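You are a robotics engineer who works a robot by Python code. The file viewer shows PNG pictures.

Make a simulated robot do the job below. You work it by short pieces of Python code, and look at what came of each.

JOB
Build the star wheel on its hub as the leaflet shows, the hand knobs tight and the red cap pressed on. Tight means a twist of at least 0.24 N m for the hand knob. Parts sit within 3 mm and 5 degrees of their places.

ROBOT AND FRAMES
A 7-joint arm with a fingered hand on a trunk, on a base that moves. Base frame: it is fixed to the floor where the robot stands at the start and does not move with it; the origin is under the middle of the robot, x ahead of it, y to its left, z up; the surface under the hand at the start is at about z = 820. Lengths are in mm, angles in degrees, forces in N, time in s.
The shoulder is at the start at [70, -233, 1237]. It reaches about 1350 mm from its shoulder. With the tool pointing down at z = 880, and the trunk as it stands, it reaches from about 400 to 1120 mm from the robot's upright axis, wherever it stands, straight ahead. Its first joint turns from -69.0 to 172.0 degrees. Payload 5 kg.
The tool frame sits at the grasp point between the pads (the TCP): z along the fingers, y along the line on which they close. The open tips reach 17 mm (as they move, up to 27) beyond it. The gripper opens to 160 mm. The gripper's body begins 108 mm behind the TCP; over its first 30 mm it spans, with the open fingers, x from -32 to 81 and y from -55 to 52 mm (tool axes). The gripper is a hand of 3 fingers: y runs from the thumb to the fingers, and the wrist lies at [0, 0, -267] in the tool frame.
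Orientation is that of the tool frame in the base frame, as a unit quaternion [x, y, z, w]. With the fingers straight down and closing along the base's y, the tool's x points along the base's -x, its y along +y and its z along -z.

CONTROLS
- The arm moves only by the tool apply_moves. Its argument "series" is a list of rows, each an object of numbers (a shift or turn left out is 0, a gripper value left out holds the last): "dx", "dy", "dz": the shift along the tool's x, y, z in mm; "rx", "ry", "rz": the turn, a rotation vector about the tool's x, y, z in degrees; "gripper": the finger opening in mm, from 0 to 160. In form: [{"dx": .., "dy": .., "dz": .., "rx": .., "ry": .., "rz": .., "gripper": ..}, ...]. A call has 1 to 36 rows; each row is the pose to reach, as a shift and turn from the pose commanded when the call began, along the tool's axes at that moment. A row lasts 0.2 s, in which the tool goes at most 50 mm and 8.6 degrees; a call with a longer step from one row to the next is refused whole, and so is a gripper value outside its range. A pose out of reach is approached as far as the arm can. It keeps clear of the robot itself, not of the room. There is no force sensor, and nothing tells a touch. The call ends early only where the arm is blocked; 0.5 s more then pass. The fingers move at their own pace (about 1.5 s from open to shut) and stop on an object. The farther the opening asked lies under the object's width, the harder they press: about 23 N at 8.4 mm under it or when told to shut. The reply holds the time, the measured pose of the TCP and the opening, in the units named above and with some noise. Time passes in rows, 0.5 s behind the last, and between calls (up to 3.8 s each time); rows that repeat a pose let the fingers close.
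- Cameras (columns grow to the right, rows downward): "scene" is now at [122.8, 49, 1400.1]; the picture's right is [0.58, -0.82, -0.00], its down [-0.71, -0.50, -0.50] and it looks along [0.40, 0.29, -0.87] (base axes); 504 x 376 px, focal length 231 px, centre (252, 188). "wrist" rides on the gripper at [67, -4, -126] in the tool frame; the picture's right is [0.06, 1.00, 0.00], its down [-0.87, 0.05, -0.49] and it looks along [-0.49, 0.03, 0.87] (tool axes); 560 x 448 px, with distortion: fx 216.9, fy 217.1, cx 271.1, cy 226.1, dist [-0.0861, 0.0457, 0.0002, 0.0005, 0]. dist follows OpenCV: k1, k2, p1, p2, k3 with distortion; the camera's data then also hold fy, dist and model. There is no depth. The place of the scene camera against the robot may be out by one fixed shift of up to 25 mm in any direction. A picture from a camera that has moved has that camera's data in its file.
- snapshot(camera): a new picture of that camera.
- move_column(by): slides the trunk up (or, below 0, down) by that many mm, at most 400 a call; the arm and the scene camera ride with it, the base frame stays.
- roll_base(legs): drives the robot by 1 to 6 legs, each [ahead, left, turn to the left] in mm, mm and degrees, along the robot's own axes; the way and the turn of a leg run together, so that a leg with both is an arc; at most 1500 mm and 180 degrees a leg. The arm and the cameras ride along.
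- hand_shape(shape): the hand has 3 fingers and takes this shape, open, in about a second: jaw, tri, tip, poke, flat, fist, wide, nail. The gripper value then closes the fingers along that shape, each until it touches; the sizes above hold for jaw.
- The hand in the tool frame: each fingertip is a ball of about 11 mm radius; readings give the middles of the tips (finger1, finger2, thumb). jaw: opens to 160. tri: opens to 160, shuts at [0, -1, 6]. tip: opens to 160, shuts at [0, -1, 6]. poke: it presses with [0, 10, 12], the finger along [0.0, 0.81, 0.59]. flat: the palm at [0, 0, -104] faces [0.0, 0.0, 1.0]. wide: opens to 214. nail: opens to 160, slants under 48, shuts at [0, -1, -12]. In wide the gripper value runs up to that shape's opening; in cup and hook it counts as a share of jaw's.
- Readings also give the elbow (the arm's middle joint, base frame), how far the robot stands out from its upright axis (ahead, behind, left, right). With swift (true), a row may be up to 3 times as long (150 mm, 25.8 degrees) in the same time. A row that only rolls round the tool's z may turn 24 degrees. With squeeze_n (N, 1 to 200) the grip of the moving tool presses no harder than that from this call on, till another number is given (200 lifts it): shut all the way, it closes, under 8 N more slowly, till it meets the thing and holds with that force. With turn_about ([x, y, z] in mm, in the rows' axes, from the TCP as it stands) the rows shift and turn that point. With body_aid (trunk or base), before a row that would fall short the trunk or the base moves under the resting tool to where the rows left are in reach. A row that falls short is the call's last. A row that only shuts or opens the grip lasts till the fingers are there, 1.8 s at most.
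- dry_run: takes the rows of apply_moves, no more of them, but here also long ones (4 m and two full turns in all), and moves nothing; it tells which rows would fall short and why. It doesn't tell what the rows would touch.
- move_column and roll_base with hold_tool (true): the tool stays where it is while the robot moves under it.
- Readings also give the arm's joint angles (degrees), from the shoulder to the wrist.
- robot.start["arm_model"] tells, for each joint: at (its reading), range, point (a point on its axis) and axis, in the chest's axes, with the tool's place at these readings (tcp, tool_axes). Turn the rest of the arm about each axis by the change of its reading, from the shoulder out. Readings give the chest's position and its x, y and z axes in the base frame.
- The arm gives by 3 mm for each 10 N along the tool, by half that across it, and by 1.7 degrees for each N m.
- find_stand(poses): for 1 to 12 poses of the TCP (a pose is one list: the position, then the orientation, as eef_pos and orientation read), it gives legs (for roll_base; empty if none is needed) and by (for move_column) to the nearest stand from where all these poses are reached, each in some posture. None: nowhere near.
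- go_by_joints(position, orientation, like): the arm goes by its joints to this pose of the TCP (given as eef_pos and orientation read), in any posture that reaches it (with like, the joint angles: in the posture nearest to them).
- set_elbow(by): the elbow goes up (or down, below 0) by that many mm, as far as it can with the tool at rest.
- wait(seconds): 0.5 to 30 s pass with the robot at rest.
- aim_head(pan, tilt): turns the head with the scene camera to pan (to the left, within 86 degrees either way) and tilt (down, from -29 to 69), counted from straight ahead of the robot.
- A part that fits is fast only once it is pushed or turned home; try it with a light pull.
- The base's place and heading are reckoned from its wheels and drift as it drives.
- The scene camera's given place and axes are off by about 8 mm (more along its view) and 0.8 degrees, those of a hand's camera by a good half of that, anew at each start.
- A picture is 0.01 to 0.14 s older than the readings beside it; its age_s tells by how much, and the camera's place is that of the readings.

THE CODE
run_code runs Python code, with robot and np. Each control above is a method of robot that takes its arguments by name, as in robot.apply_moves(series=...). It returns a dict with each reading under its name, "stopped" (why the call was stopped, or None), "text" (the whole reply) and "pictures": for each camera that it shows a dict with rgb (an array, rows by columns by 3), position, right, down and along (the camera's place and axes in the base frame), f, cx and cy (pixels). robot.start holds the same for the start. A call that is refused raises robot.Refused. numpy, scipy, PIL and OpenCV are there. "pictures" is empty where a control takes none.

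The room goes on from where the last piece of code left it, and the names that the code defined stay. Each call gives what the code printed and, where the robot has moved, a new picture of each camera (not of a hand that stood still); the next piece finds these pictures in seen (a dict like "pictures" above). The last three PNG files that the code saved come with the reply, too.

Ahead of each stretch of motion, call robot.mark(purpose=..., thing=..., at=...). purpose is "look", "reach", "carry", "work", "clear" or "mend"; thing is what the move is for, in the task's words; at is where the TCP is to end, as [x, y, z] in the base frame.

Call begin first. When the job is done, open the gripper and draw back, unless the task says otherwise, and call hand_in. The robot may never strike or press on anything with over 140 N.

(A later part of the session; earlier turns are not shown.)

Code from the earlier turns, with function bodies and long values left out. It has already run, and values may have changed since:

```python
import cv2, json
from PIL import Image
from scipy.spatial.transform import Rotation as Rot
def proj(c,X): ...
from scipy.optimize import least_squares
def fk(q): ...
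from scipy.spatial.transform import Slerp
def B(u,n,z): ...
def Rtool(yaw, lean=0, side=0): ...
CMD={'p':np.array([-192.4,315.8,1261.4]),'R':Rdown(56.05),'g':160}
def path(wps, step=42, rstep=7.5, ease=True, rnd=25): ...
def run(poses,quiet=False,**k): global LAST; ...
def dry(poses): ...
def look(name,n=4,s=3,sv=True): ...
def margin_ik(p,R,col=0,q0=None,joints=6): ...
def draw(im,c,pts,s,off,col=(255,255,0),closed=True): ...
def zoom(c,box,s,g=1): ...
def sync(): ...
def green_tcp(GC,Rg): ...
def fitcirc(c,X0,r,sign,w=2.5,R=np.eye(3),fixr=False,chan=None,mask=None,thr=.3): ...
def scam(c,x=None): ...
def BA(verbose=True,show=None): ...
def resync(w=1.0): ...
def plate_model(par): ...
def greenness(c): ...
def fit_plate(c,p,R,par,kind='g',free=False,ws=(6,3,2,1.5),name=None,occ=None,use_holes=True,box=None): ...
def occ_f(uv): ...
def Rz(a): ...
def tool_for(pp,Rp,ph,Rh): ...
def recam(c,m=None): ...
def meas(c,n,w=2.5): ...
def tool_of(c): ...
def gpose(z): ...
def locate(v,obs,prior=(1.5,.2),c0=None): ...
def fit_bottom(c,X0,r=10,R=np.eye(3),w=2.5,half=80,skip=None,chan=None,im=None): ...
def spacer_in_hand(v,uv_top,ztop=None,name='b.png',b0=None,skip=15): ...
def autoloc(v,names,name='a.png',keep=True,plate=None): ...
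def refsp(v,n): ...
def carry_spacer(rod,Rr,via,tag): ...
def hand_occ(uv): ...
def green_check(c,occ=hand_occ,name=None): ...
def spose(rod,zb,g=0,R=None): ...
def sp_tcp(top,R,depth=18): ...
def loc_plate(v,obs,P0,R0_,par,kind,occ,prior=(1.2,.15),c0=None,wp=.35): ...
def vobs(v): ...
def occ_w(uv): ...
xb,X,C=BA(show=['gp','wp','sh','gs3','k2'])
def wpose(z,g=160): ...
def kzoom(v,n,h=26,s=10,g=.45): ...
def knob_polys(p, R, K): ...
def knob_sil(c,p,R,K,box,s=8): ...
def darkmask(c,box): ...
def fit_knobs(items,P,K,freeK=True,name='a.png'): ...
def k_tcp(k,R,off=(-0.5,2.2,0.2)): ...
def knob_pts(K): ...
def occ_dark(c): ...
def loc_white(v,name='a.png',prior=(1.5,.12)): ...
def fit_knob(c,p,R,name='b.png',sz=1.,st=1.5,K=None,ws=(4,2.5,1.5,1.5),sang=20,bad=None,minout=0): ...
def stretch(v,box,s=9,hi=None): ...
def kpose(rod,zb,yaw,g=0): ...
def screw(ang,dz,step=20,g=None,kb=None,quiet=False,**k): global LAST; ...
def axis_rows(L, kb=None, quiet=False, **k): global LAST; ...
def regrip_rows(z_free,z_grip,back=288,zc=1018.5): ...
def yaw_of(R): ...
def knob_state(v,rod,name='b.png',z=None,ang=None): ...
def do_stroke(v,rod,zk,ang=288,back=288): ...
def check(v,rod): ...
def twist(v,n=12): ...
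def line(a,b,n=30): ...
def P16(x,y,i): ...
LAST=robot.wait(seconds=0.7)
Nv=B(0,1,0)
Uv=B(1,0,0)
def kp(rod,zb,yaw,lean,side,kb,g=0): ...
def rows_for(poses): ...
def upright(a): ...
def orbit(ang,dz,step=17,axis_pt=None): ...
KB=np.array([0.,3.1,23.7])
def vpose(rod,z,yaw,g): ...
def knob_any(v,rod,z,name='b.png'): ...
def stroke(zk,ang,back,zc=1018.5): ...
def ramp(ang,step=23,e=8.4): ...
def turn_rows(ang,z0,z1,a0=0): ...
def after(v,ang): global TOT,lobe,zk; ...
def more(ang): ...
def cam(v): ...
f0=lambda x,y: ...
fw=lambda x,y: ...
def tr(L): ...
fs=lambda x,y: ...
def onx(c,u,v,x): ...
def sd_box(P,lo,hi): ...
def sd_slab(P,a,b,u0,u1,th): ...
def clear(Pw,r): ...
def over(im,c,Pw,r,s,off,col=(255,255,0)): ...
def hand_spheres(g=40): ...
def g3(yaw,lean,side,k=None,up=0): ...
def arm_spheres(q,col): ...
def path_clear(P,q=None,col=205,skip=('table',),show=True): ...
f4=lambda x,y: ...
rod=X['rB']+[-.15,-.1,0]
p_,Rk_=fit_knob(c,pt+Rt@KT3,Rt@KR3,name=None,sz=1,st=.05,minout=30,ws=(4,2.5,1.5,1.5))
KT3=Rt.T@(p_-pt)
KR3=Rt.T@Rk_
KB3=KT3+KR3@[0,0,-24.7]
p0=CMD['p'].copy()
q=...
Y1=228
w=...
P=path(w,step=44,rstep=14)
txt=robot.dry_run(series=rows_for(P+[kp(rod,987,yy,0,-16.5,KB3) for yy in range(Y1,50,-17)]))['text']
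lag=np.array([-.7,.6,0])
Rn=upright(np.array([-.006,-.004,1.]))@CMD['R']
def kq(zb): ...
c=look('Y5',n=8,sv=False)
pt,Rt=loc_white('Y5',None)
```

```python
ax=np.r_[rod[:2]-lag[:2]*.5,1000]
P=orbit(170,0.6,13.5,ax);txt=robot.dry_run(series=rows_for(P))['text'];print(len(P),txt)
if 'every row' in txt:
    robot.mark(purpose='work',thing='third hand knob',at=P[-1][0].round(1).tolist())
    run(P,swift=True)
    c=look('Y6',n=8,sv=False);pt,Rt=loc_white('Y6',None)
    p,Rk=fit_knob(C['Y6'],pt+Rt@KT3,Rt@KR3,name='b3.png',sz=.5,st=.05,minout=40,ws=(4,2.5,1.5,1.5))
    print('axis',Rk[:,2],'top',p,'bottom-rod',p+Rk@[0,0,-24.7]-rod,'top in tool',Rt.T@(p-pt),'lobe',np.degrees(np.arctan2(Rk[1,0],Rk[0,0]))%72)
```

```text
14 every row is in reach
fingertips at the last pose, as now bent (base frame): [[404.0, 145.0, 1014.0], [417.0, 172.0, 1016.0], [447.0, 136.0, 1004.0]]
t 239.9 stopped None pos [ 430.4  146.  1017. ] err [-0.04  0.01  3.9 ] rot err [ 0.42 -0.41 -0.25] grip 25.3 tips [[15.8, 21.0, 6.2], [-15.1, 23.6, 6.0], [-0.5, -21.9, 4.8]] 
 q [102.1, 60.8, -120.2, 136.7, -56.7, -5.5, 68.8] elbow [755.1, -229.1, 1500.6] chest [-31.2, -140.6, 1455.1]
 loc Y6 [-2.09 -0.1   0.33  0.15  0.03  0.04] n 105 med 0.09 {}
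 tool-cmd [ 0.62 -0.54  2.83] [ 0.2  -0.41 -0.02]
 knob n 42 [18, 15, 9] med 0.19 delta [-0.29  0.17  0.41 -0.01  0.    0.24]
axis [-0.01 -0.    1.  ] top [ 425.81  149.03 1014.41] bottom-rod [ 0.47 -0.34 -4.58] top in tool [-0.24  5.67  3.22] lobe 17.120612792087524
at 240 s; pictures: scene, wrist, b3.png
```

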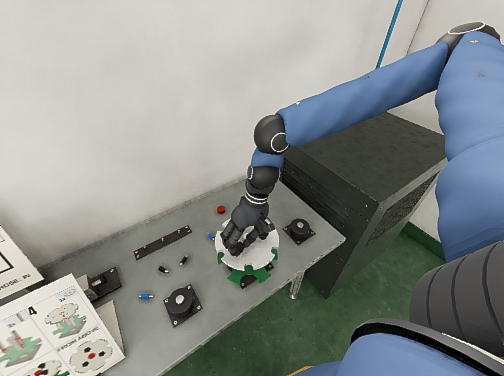

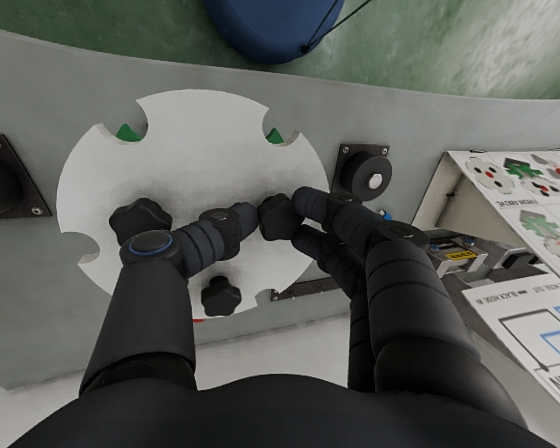

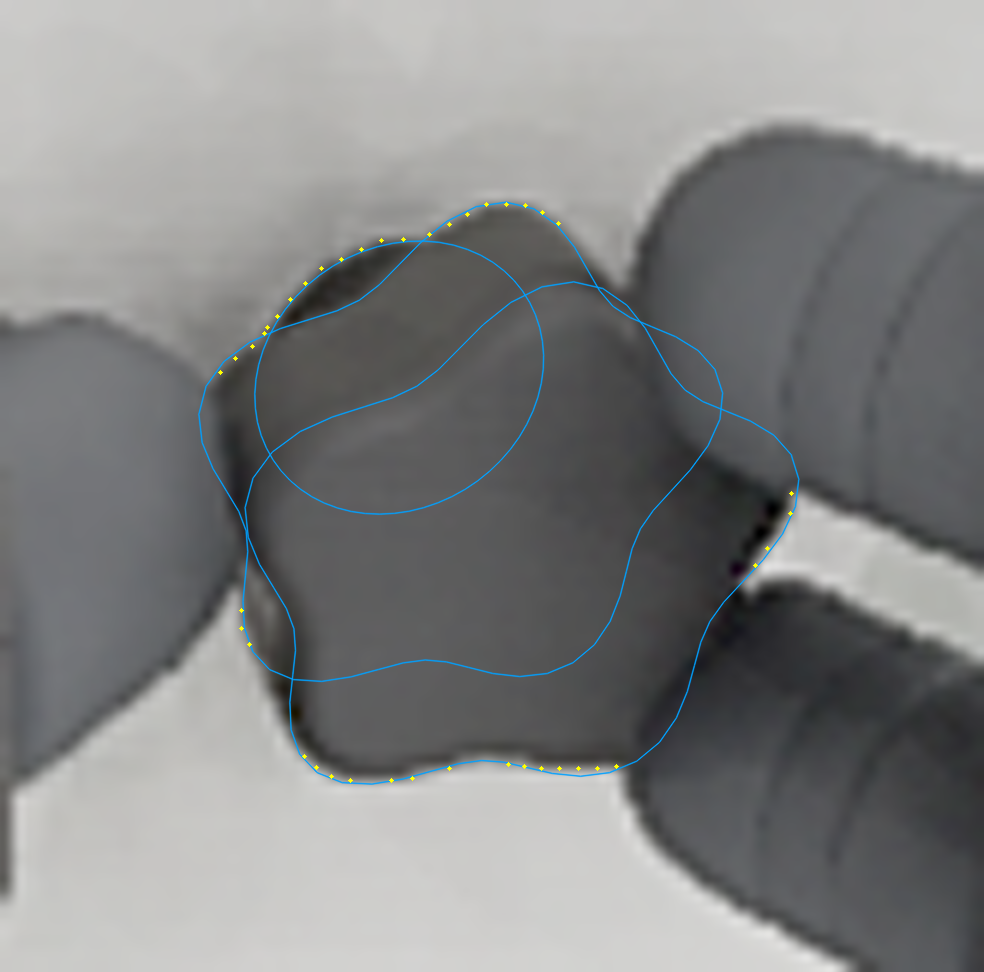

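```python
def regrip_rows(z_free,z_grip,back=288,zc=1018.5):
    L=[(0,z_free,30),(0,z_free,32),(0,(z_free+zc)/2+1,37)]
    f=ramp(back);L+=[(-back*x,zc,40) for x in f]
    L[-1]=(-back,(zc+z_grip)/2,40);L+=[(-back,z_grip,40),(-back,z_grip,0)]
    return L
TOT=170;zk=1014.5;lobe=17.1
p0,R0_=CMD['p'].copy(),CMD['R'].copy();y_=yaw_of(R0_);print(y_)
P=[(p0+[0,0,1.5],R0_,30),(p0+[0,0,1.5],R0_,32),(p0+[0,0,8],R0_,38)]
Y1=284;f=ramp(Y1-y_,21,10);Rt0=Rz(-y_)@R0_;sl=Slerp([0,1],Rot.from_matrix([Rt0,Rtool(0)]))
for x in f:
    yy=y_+(Y1-y_)*x;s_=min(1,x*1.8);R=Rz(yy)@sl(s_).as_matrix();P.append((np.r_[rod[:2],1026-6.5*s_]-R@np.r_[KB[:2],0]-(1-s_)*R@np.array([0,1.,0]),R,40))
P[-1]=vpose(rod,1016,Y1,40);P+=[vpose(rod,zk-1.2,Y1,40),vpose(rod,zk-1.2,Y1,0)]
for p,R,g in P[2:-2]:
    T=p+[0,0,1]+np.array([[15,g/2+11,6],[-15,g/2+11,6],[0,-g/2-11,5]])@R.T
    dk=np.hypot(np.maximum(np.linalg.norm(T[:,:2]-rod[:2],axis=1)-16,0),np.maximum(T[:,2]-1014.5,0))-11
    ds=np.hypot(np.maximum(np.linalg.norm(T[:,:2]-X['sh'][:2],axis=1)-13.5,0),np.maximum(T[:,2]-999.4,0))-11
    print(round(yaw_of(R)),dk.min().round(1),ds.min().round(1),end=' | ')
txt=robot.dry_run(series=rows_for(P))['text'];print(len(P),txt)
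if 'every row' in txt:
    run(P,swift=True)
    print(LAST["joints allow a turn about the tool's z of"])
    if LAST['gripper_width']>22 and LAST["joints allow a turn about the tool's z of"][0]>290:
        z0=CMD['p'][2];axis_rows(turn_rows(288,z0,z0-1.4));s=after('Y7',288)
```

```text
58.00035679136181
58 5.3 7.4 | 68 5.5 6.4 | 89 6.0 4.2 | 109 6.4 7.5 | 130 5.9 16.0 | 150 5.2 26.9 | 171 4.8 29.8 | -168 4.7 19.0 | -148 4.7 10.5 | -127 4.7 6.3 | -107 4.7 7.2 | -86 4.7 8.9 | -76 4.7 4.0 | 17 every row is in reach
fingertips at the last pose, as now bent (base frame): [[439.0, 168.0, 1009.0], [449.0, 140.0, 1009.0], [401.0, 143.0, 1010.0]]
t 244.6 stopped None pos [ 422.2  150.  1014.2] err [-0.29  1.33  0.9 ] rot err [ 0.43 -0.19 -0.03] grip 25.1 tips [[15.3, 24.2, 6.1], [-15.1, 23.6, 6.0], [-0.3, -22.6, 4.6]] 
 q [106.6, 43.9, -125.4, 137.8, -65.2, -9.6, -139.8] elbow [726.7, -73.5, 1557.8] chest [-33.3, -139.7, 1459.0]
[310.0, -30.0]
t 248.0 stopped None pos [ 425.4  145.7 1013. ] err [ 0.12 -0.63  1.1 ] rot err [ 0.11 -0.23 -0.01] grip 25.6 tips [[15.3, 22.9, 5.8], [-15.0, 23.2, 6.2], [0.0, -22.4, 3.0]] 
 q [104.1, 45.8, -121.2, 137.9, -68.8, -9.1, 148.0] elbow [735.1, -89.3, 1537.8] chest [-32.1, -140.3, 1453.7]
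 loc Y7 [-0.39  0.71  0.88  0.08  0.39 -0.57] n 64 med 0.09 {}
 tool-cmd [ 0.52 -0.25  0.13] [ 0.33 -0.12  0.65]
  yaw: picture 0.65 readings -0.03 q7 None
 loc Y7 [-0.2   0.54  0.92  0.04  0.33 -0.56] n 64 med 0.11 {}
 tool-cmd [ 0.49 -0.2   0.06] [ 0.28 -0.16  0.62]
 knob n 43 [20, 18, 5] med 0.2 delta [ 0.11 -0.33  0.37 -0.    0.   -0.06]
Y7 tool z 1011.96 knob top [ 425.61  149.09 1013.87] [ 425.52  149.08 1014.02] lobe 19.1 in hand 4.4 [ 0.42  2.94 -2.05]
total 458 z 1014.0238612390325 zk 1013.7619306195163 slip 1.9685817414746225
at 248 s; pictures: scene, wrist, b_Y7.png
```

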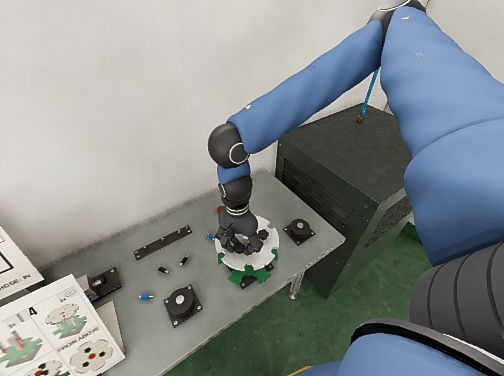

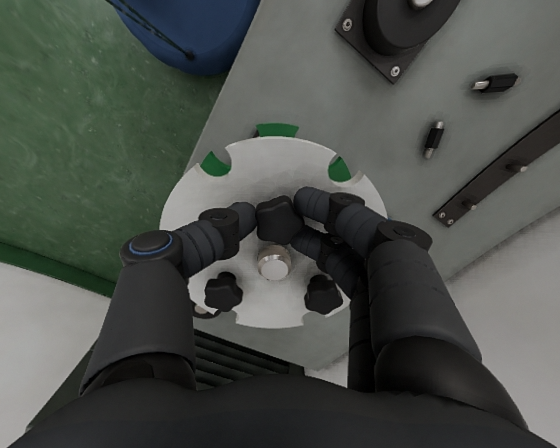

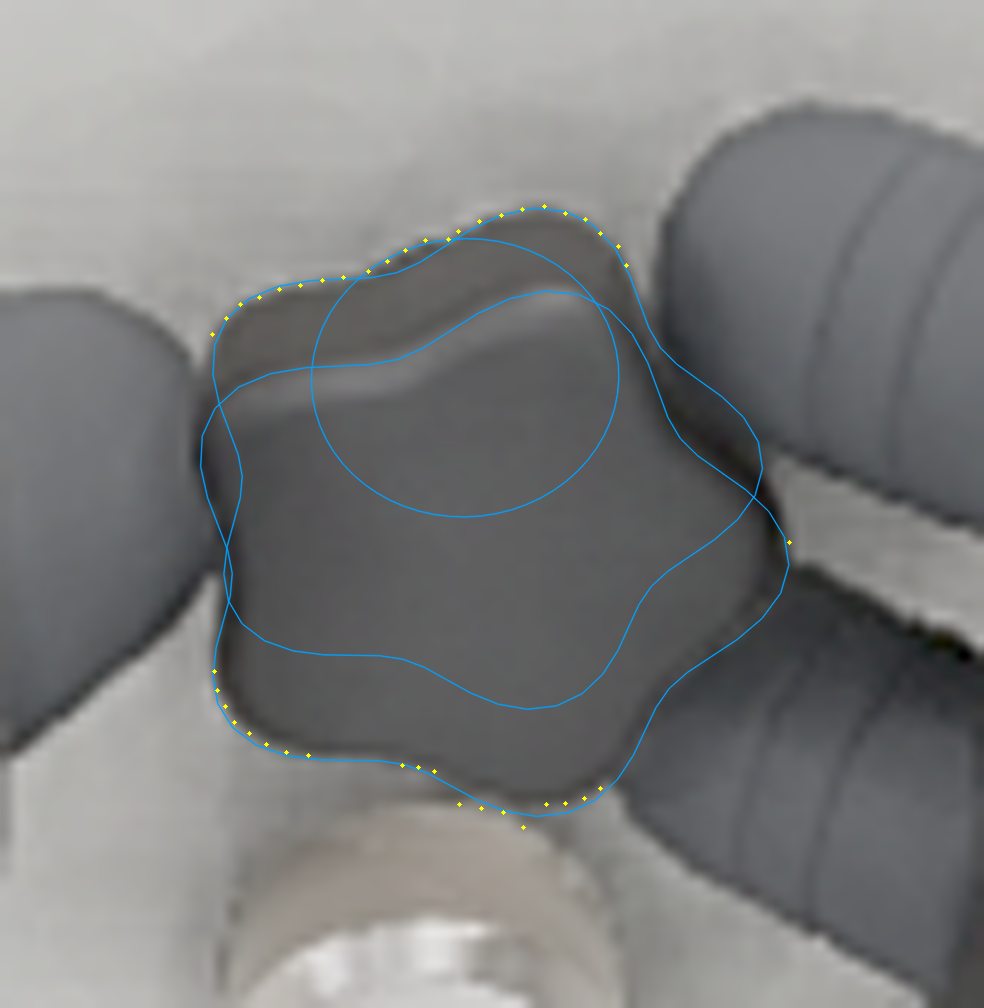

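```python
zk=1013.7
for v in('Y8','Y9','Y10'):
    zp=zk;stroke(zk,288,288);s=after(v,288)
    if abs(s)>4 or zk>zp-.6: print('stop');break
```

```text
t 256.8 stopped None pos [ 425.1  146.9 1013.8] err [-0.18  0.57  2.5 ] rot err [ 0.56 -0.25 -0.24] grip 25.5 tips [[15.3, 22.9, 5.8], [-15.0, 23.2, 6.2], [0.0, -22.4, 3.0]] 
 q [103.0, 46.2, -120.3, 137.9, -69.5, -9.8, 148.0] elbow [737.2, -88.6, 1531.8] chest [-30.7, -139.2, 1456.5]
 loc Y8 [-0.58  0.24  0.76  0.19  0.04 -0.02] n 67 med 0.06 {}
 tool-cmd [ 1.08 -0.55  0.99] [ 0.49 -0.13  0.06]
  yaw: picture 0.06 readings 0.02 q7 None
 loc Y8 [-0.52 -0.02  0.82  0.13  0.02 -0.03] n 69 med 0.06 {}
 tool-cmd [ 1.03 -0.53  0.88] [ 0.47 -0.19  0.06]
 knob n 40 [15, 20, 5] med 0.11 delta [ 0.16 -0.31 -0.32 -0.    0.   -0.01]
Y8 tool z 1012.18 knob top [ 425.65  149.11 1012.38] [ 425.52  149.1  1012.62] lobe 20.3 in hand 6.2 [ 1.01  3.24 -0.42]
total 746 z 1012.6238082837433 zk 1012.6619041418717 slip 1.2114534245143886
t 265.6 stopped None pos [ 426.9  147.2 1013. ] err [1.62 0.87 2.74] rot err [ 0.57 -0.13 -0.36] grip 24.0 tips [[15.3, 22.9, 5.8], [-14.7, 21.9, 6.9], [0.6, -23.3, 3.7]] 
 q [101.5, 46.6, -119.7, 137.5, -69.5, -10.7, 147.3] elbow [737.6, -93.2, 1526.1] chest [-31.6, -139.5, 1464.1]
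 loc Y9 [-1.    0.92  1.46 -0.01  0.42 -0.59] n 67 med 0.09 {}
 tool-cmd [ 1.22 -0.01  1.08] [ 0.68 -0.04  0.46]
  yaw: picture 0.46 readings -0.27 q7 None
 loc Y9 [-0.83  0.89  1.46 -0.02  0.37 -0.59] n 67 med 0.08 {}
 tool-cmd [1.22 0.02 1.07] [ 0.64 -0.05  0.43]
 knob n 43 [17, 21, 5] med 0.13 delta [ 0.15 -0.29 -0.05  0.    0.   -0.08]
Y9 tool z 1011.33 knob top [ 425.65  149.13 1011.61] [ 425.52  149.12 1011.85] lobe 21.6 in hand 7.1 [ 1.15  2.71 -0.49]
total 1034 z 1011.8509381925282 zk 1011.7564211672 slip 1.275034922230418
t 274.8 stopped None pos [ 425.9  146.6 1010.7] err [0.62 0.27 1.34] rot err [ 0.22 -0.24 -0.36] grip 24.6 tips [[15.3, 22.9, 5.8], [-14.7, 22.0, 6.0], [0.6, -23.3, 3.7]] 
 q [100.9, 46.5, -119.0, 137.3, -70.2, -10.6, 147.6] elbow [736.5, -90.2, 1523.5] chest [-31.6, -139.5, 1464.0]
 loc Y10 [-0.35  0.71  0.33  0.16  0.34 -0.17] n 66 med 0.09 {}
 tool-cmd [ 1.2  -0.13  0.98] [ 0.53 -0.23 -0.06]
  yaw: picture -0.06 readings -0.38 q7 None
 loc Y10 [-0.15  0.45  0.41  0.1   0.29 -0.17] n 67 med 0.08 {}
 tool-cmd [ 1.15 -0.08  0.85] [ 0.47 -0.29 -0.09]
 knob n 48 [22, 21, 5] med 0.14 delta [ 0.04 -0.35 -0.22  0.    0.   -0.02]
Y10 tool z 1010.21 knob top [ 425.54  149.07 1010.53] [ 425.52  149.07 1010.57] lobe 21.8 in hand 7.9 [ 1.1   2.76 -0.34]
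total 1322 z 1010.5683052060178 zk 1010.6623631866089 slip 0.23095020591495086
at 275 s; pictures: scene, wrist, b_Y8.png, b_Y9.png, b_Y10.png
```

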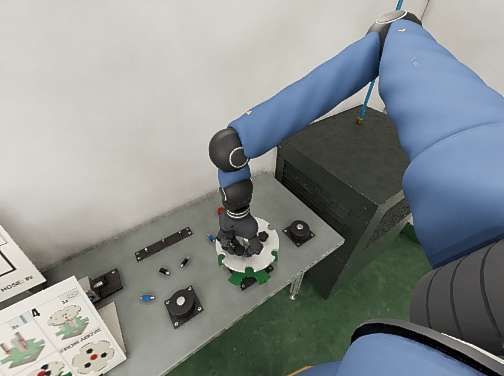

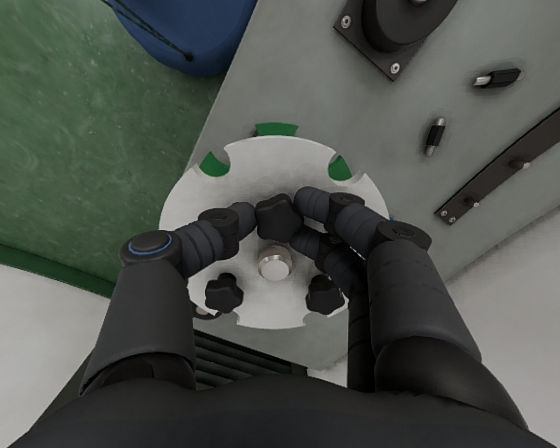

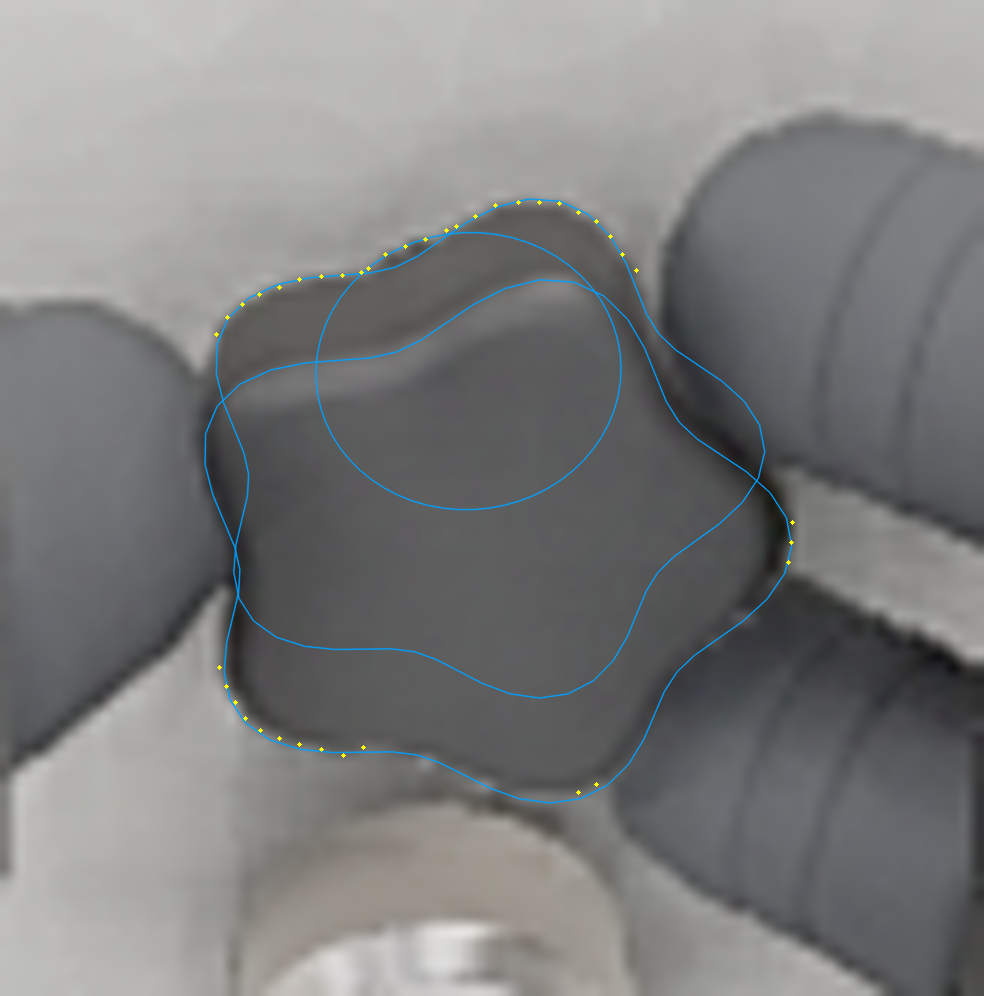

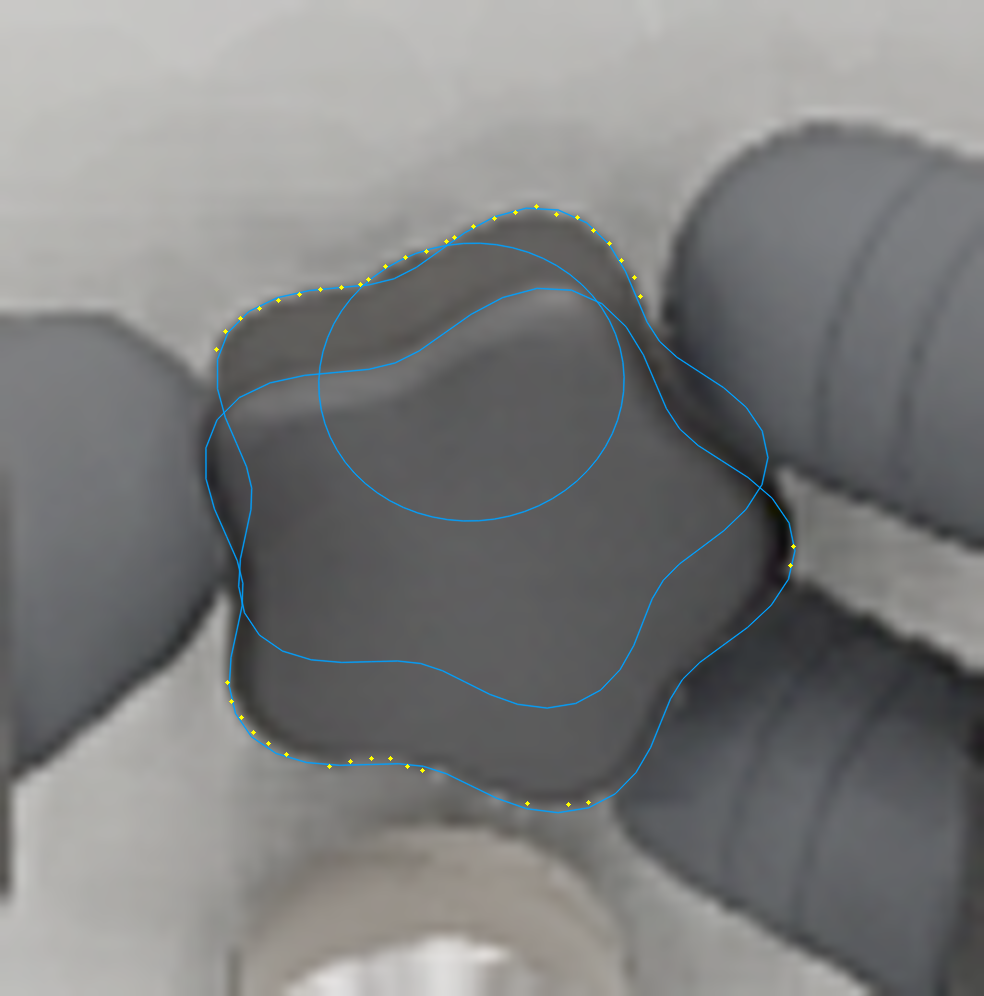

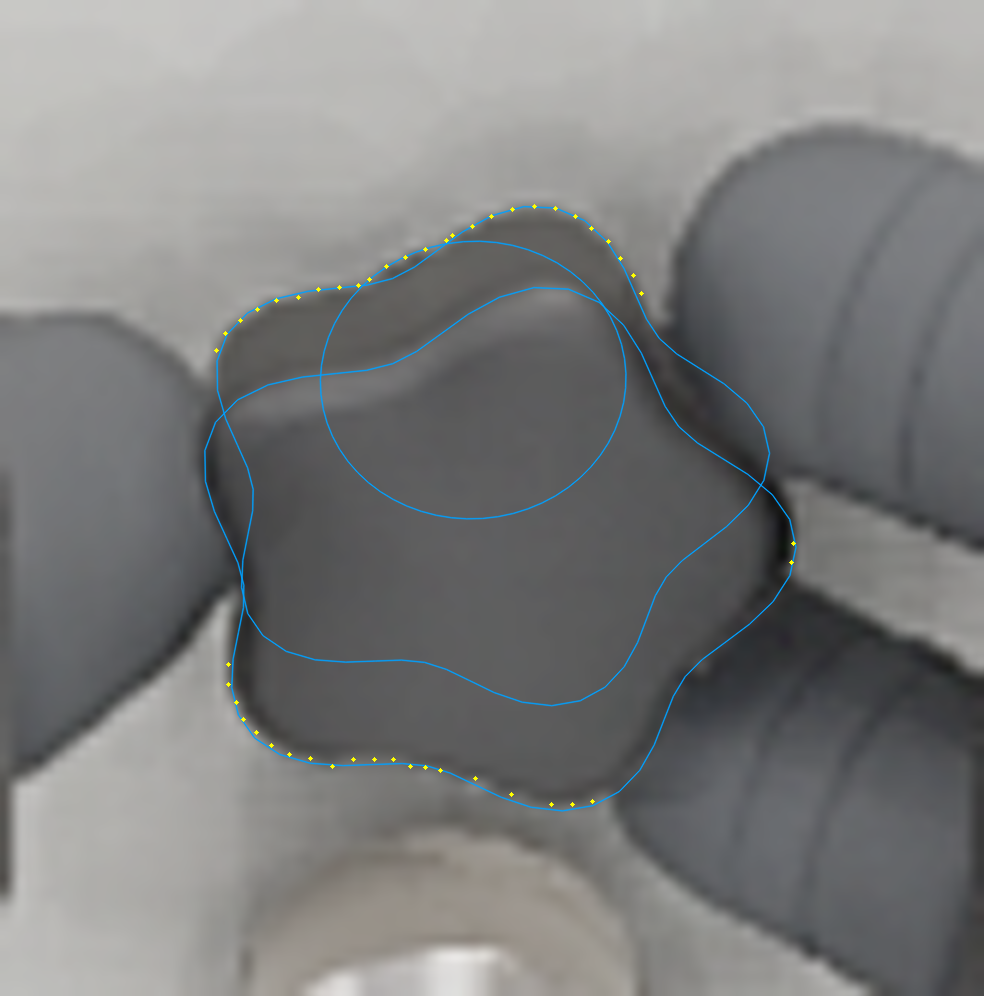

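```python
stroke(zk,245,288);s=after('Y11',245);print(yaw_of(CMD['R']),LAST["joints allow a turn about the tool's z of"])
```

```text
t 283.6 stopped None pos [ 428.   147.6 1011. ] err [0.55 0.59 2.59] rot err [ 0.18 -0.18  0.52] grip 23.2 tips [[15.1, 21.2, 6.1], [-15.1, 21.0, 5.6], [1.0, -20.2, 3.8]] 
 q [101.5, 46.5, -119.3, 137.2, -70.2, -10.1, 103.5] elbow [737.5, -92.1, 1524.3] chest [-31.8, -140.2, 1458.8]
 loc Y11 [-1.18  0.06  1.48  0.25  0.13 -0.12] n 85 med 0.09 {}
 tool-cmd [0.92 0.05 0.95] [ 0.1  -0.18  0.79]
  yaw: picture 0.79 readings 0.63 q7 None
 loc Y11 [-1.06 -0.13  1.54  0.2   0.09 -0.12] n 85 med 0.09 {}
 tool-cmd [0.88 0.04 0.87] [ 0.11 -0.24  0.78]
 knob n 48 [23, 21, 4] med 0.17 delta [ 0.04 -0.52  0.64 -0.    0.    0.15]
Y11 tool z 1009.28 knob top [ 425.53  148.91 1010.45] [ 425.77  149.16 1009.83] lobe 71.3 in hand 13.5 [ 0.61  3.25 -0.55]
total 1567 z 1009.827110460314 zk 1009.8193896012392 slip 6.513553280397332
39.0 [70.0, -270.0]
at 284 s; pictures: scene, wrist, b_Y11.png
```

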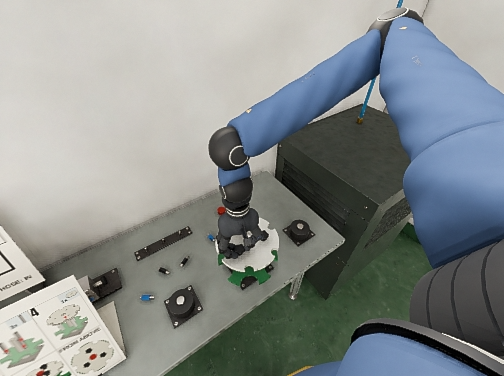

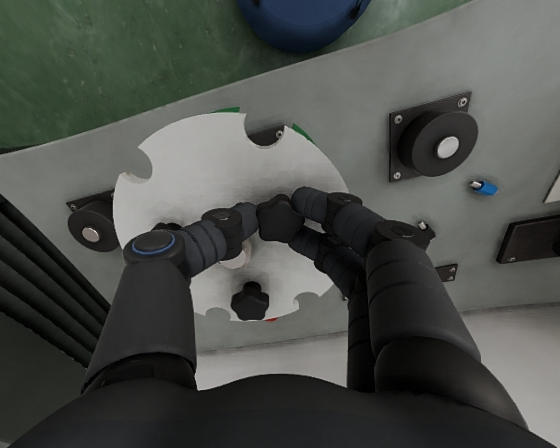

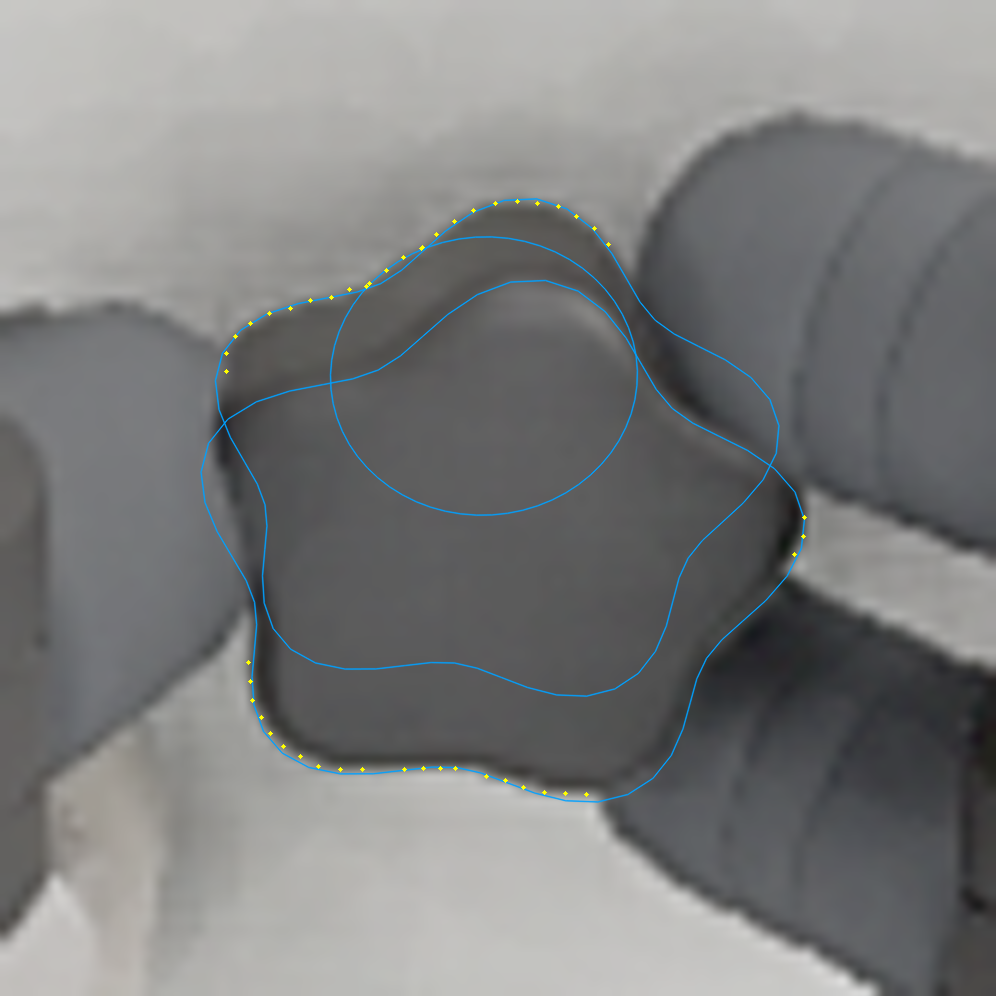

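```python
more(18);s=after('Y12',18)
robot.mark(purpose='clear',thing='third hand knob',at=CMD['p'].round(1).tolist())
axis_rows([(0,CMD['p'][2],33)]);twist('Y13');print(knob_any('Y13',rod,1010,None))
```

```text
t 284.6 stopped None pos [ 426.8  147.3 1010.2] err [0.19 0.77 1.85] rot err [ 0.18 -0.32  0.68] grip 23.2 tips [[15.1, 21.2, 6.1], [-15.1, 21.0, 5.6], [1.0, -20.2, 3.8]] 
 q [100.8, 46.7, -118.3, 137.3, -70.9, -10.1, 121.6] elbow [734.0, -93.8, 1516.8] chest [-31.3, -140.5, 1458.8]
 loc Y12 [-0.27  0.66  0.66  0.09  0.25 -0.4 ] n 75 med 0.07 {}
 tool-cmd [ 0.75 -0.24  0.96] [ 0.09 -0.11  1.19]
  yaw: picture 1.19 readings 0.71 q7 None
 loc Y12 [-0.03  0.59  0.69  0.07  0.19 -0.39] n 75 med 0.09 {}
 tool-cmd [ 0.72 -0.18  0.92] [ 0.05 -0.15  1.15]
 knob n 47 [22, 21, 4] med 0.18 delta [-0.1  -0.4   0.77  0.   -0.    0.05]
Y12 tool z 1009.27 knob top [ 425.4   149.02 1010.52] [ 425.64  149.16 1010.03] lobe 55.4 in hand 15.3 [ 0.49  3.24 -0.76]
total 1585 z 1010.0254559839854 zk 1009.8911727926122 slip 2.1266305785870045
t 285.8 stopped None pos [ 425.5  146.5 1011.1] err [-1.11 -0.03  2.75] rot err [ 0.04 -0.23 -0.13] grip 32.5 tips [[14.7, 26.0, 6.0], [-15.3, 26.6, 6.1], [-0.2, -27.7, 3.6]] 
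 q [100.7, 46.8, -118.2, 137.3, -70.8, -10.0, 122.2] elbow [734.0, -93.8, 1516.8] chest [-32.2, -140.5, 1458.8]
 loc Y13 [ 0.65  2.13  0.46  0.09  0.02 -0.02] n 71 med 0.1 {}
 tool-cmd [-0.03 -0.31  1.31] [ 0.07 -0.06  0.16]
  yaw: picture 0.16 readings 0.13 q7 None
 loc Y13 [ 0.64  1.96  0.51  0.05  0.02 -0.03] n 71 med 0.11 {}
 tool-cmd [-0.05 -0.34  1.23] [ 0.08 -0.1   0.17]
 knob n 68 [34, 30, 4] med 0.22 delta [-0.33 -0.71  0.88  0.01  0.   -0.  ]
Y13 tool z 1009.57 knob top [ 425.17  148.71 1010.88] [ 425.72  149.01 1009.78] lobe 55.9 in hand 16.7 [-0.24  2.93 -0.2 ]
(np.float64(1009.7786407097589), np.float64(55.85244994194479), np.float64(16.68132376212222))
at 286 s; pictures: scene, wrist, b_Y12.png
```

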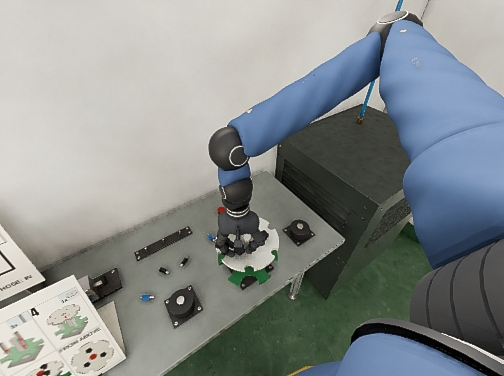

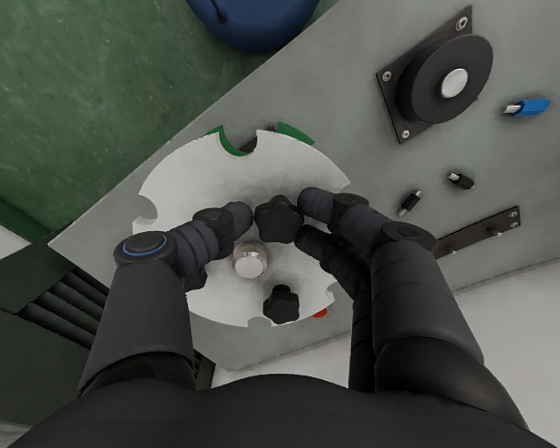

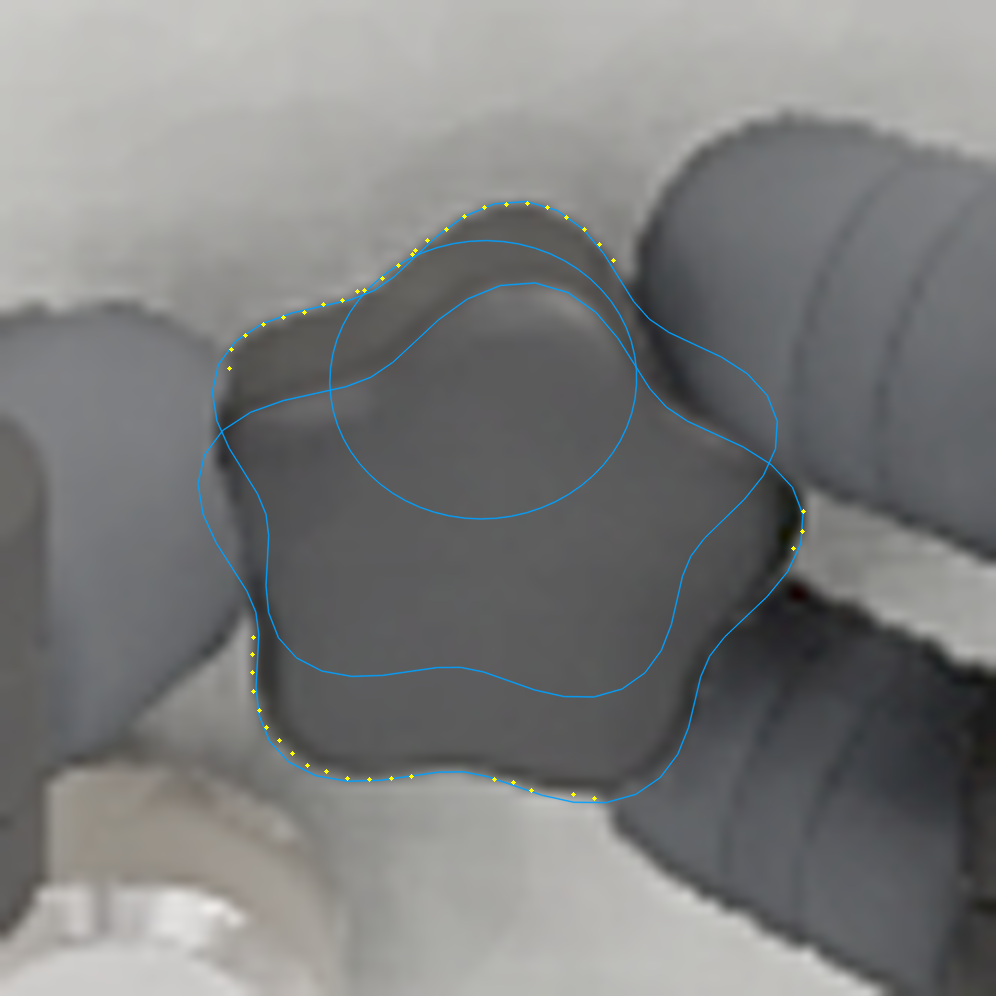

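```python
def redness(c):
    a=c['rgb'].astype(np.float32);return (a[...,0]-(a[...,1]+a[...,2])/2)
def redalpha(c):
    a=c['rgb'].astype(np.float32);return (a[...,0]-(a[...,1]+a[...,2])/2)/(a.mean(2)+25)
def cap_outline(c,p,ax,r,h,ch=0.):
    # silhouette points of a cylinder (top centre p, up axis ax), as 3D points on the two rims
    a=np.cross(ax,[1,0,0.3]);a/=np.linalg.norm(a);b=np.cross(ax,a);t=np.linspace(0,2*np.pi,72,endpoint=False)[:,None];n=a*np.cos(t)+b*np.sin(t)
    top=p+r*n-ch*ax;bot=p+r*n-h*ax
    ft=((c['position']-top)*n).sum(1)/np.linalg.norm(c['position']-p);return top,bot,n,ft
def red_contour(c,q0,R_=45,bad=None):
    g=c['rgb'].astype(np.float32)[...,1];rd=redness(c);pts=[]
    x0,y0=int(q0[0]),int(q0[1])
    for t in np.linspace(0,2*np.pi,90,endpoint=False):
        d=np.array([np.cos(t),np.sin(t)]);s=np.arange(2,R_,.1);uv=(q0+s[:,None]*d).astype(np.float32)
        if not(4<uv[-1,0]<556 or True): continue
        f=lambda im:cv2.remap(im,uv[:,:1],uv[:,1:],cv2.INTER_LINEAR)[:,0]
        r_=f(rd);i=np.argmax(r_<12)
        if i<30 or i>len(s)-25: continue
        G=f(g);lo,hi=G[i-28],G[i+15]
        if hi<lo+25: continue
        j=i-28+np.argmax(G[i-28:i+16]>(lo+hi)/2);pts.append(uv[j])
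    return np.array(pts)
def sil_dist(c,pts,p,ax,r,h):
    top,bot,n,ft=cap_outline(c,p,ax,r,h);uv=np.vstack([proj(c,top),proj(c,bot)]);from scipy.spatial import ConvexHull
    E=ConvexHull(uv).equations;return (pts@E[:,:2].T+E[:,2]).max(1)
capo={}
for v in('T0','T1','T2','T8','U0','U5','U7','U8','U9','U10'):
    c=C[v];q=proj(c,X['cap']-[0,0,6])[0]
    if not(20<q[0]<540 and 20<q[1]<400) or redness(c)[int(q[1]),int(q[0])]<25: continue
    capo[v]=red_contour(c,q)
print({v:len(x) for v,x in capo.items()})
up=np.array([0,0,1.])
def f(x): return np.concatenate([sil_dist(C[v],e+x[5+2*i:7+2*i],x[:3],up,x[3],x[4]) for i,(v,e) in enumerate(capo.items())]+[x[5:]*3])
s=least_squares(f,np.r_[X['cap'],17,15,np.zeros(2*len(capo))],loss='soft_l1',f_scale=.3);print(s.x,np.median(np.abs(s.fun)))
CAP=s.x[:5].copy();ims=[]
for v in('T0','T1','T2','U0'):
    c=C[v];q=proj(c,CAP[:3]-[0,0,7])[0].astype(int);box=(q[0]-42,q[1]-42,q[0]+42,q[1]+42);im=zoom(c,box,10,.7)
    t_,b_,_,_=cap_outline(c,CAP[:3],up,*CAP[3:]);draw(im,c,t_,10,box[:2]);draw(im,c,b_,10,box[:2],(0,160,255));ims.append(im)
Image.fromarray(np.vstack([np.hstack(ims[:2]),np.hstack(ims[2:])])).save('a.png')
Image.fromarray(zoom(cam('W2'),(255,195,335,255),16,.8)[::-1,::-1]).save('b.png')
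```

```text
{'T0': 90, 'T1': 86, 'T2': 90, 'T8': 90, 'U0': 74, 'U7': 90, 'U8': 90, 'U9': 90, 'U10': 90}
[668.77 365.72 836.59  18.39  18.93   0.21   0.17  -0.25   0.25   0.03   0.1    0.29  -0.39   0.08   0.54   0.05  -0.06  -0.12  -0.07  -0.14  -0.03  -0.06
  -0.07] 0.11587859601913664
at 286 s; pictures: a.png, b.png
```

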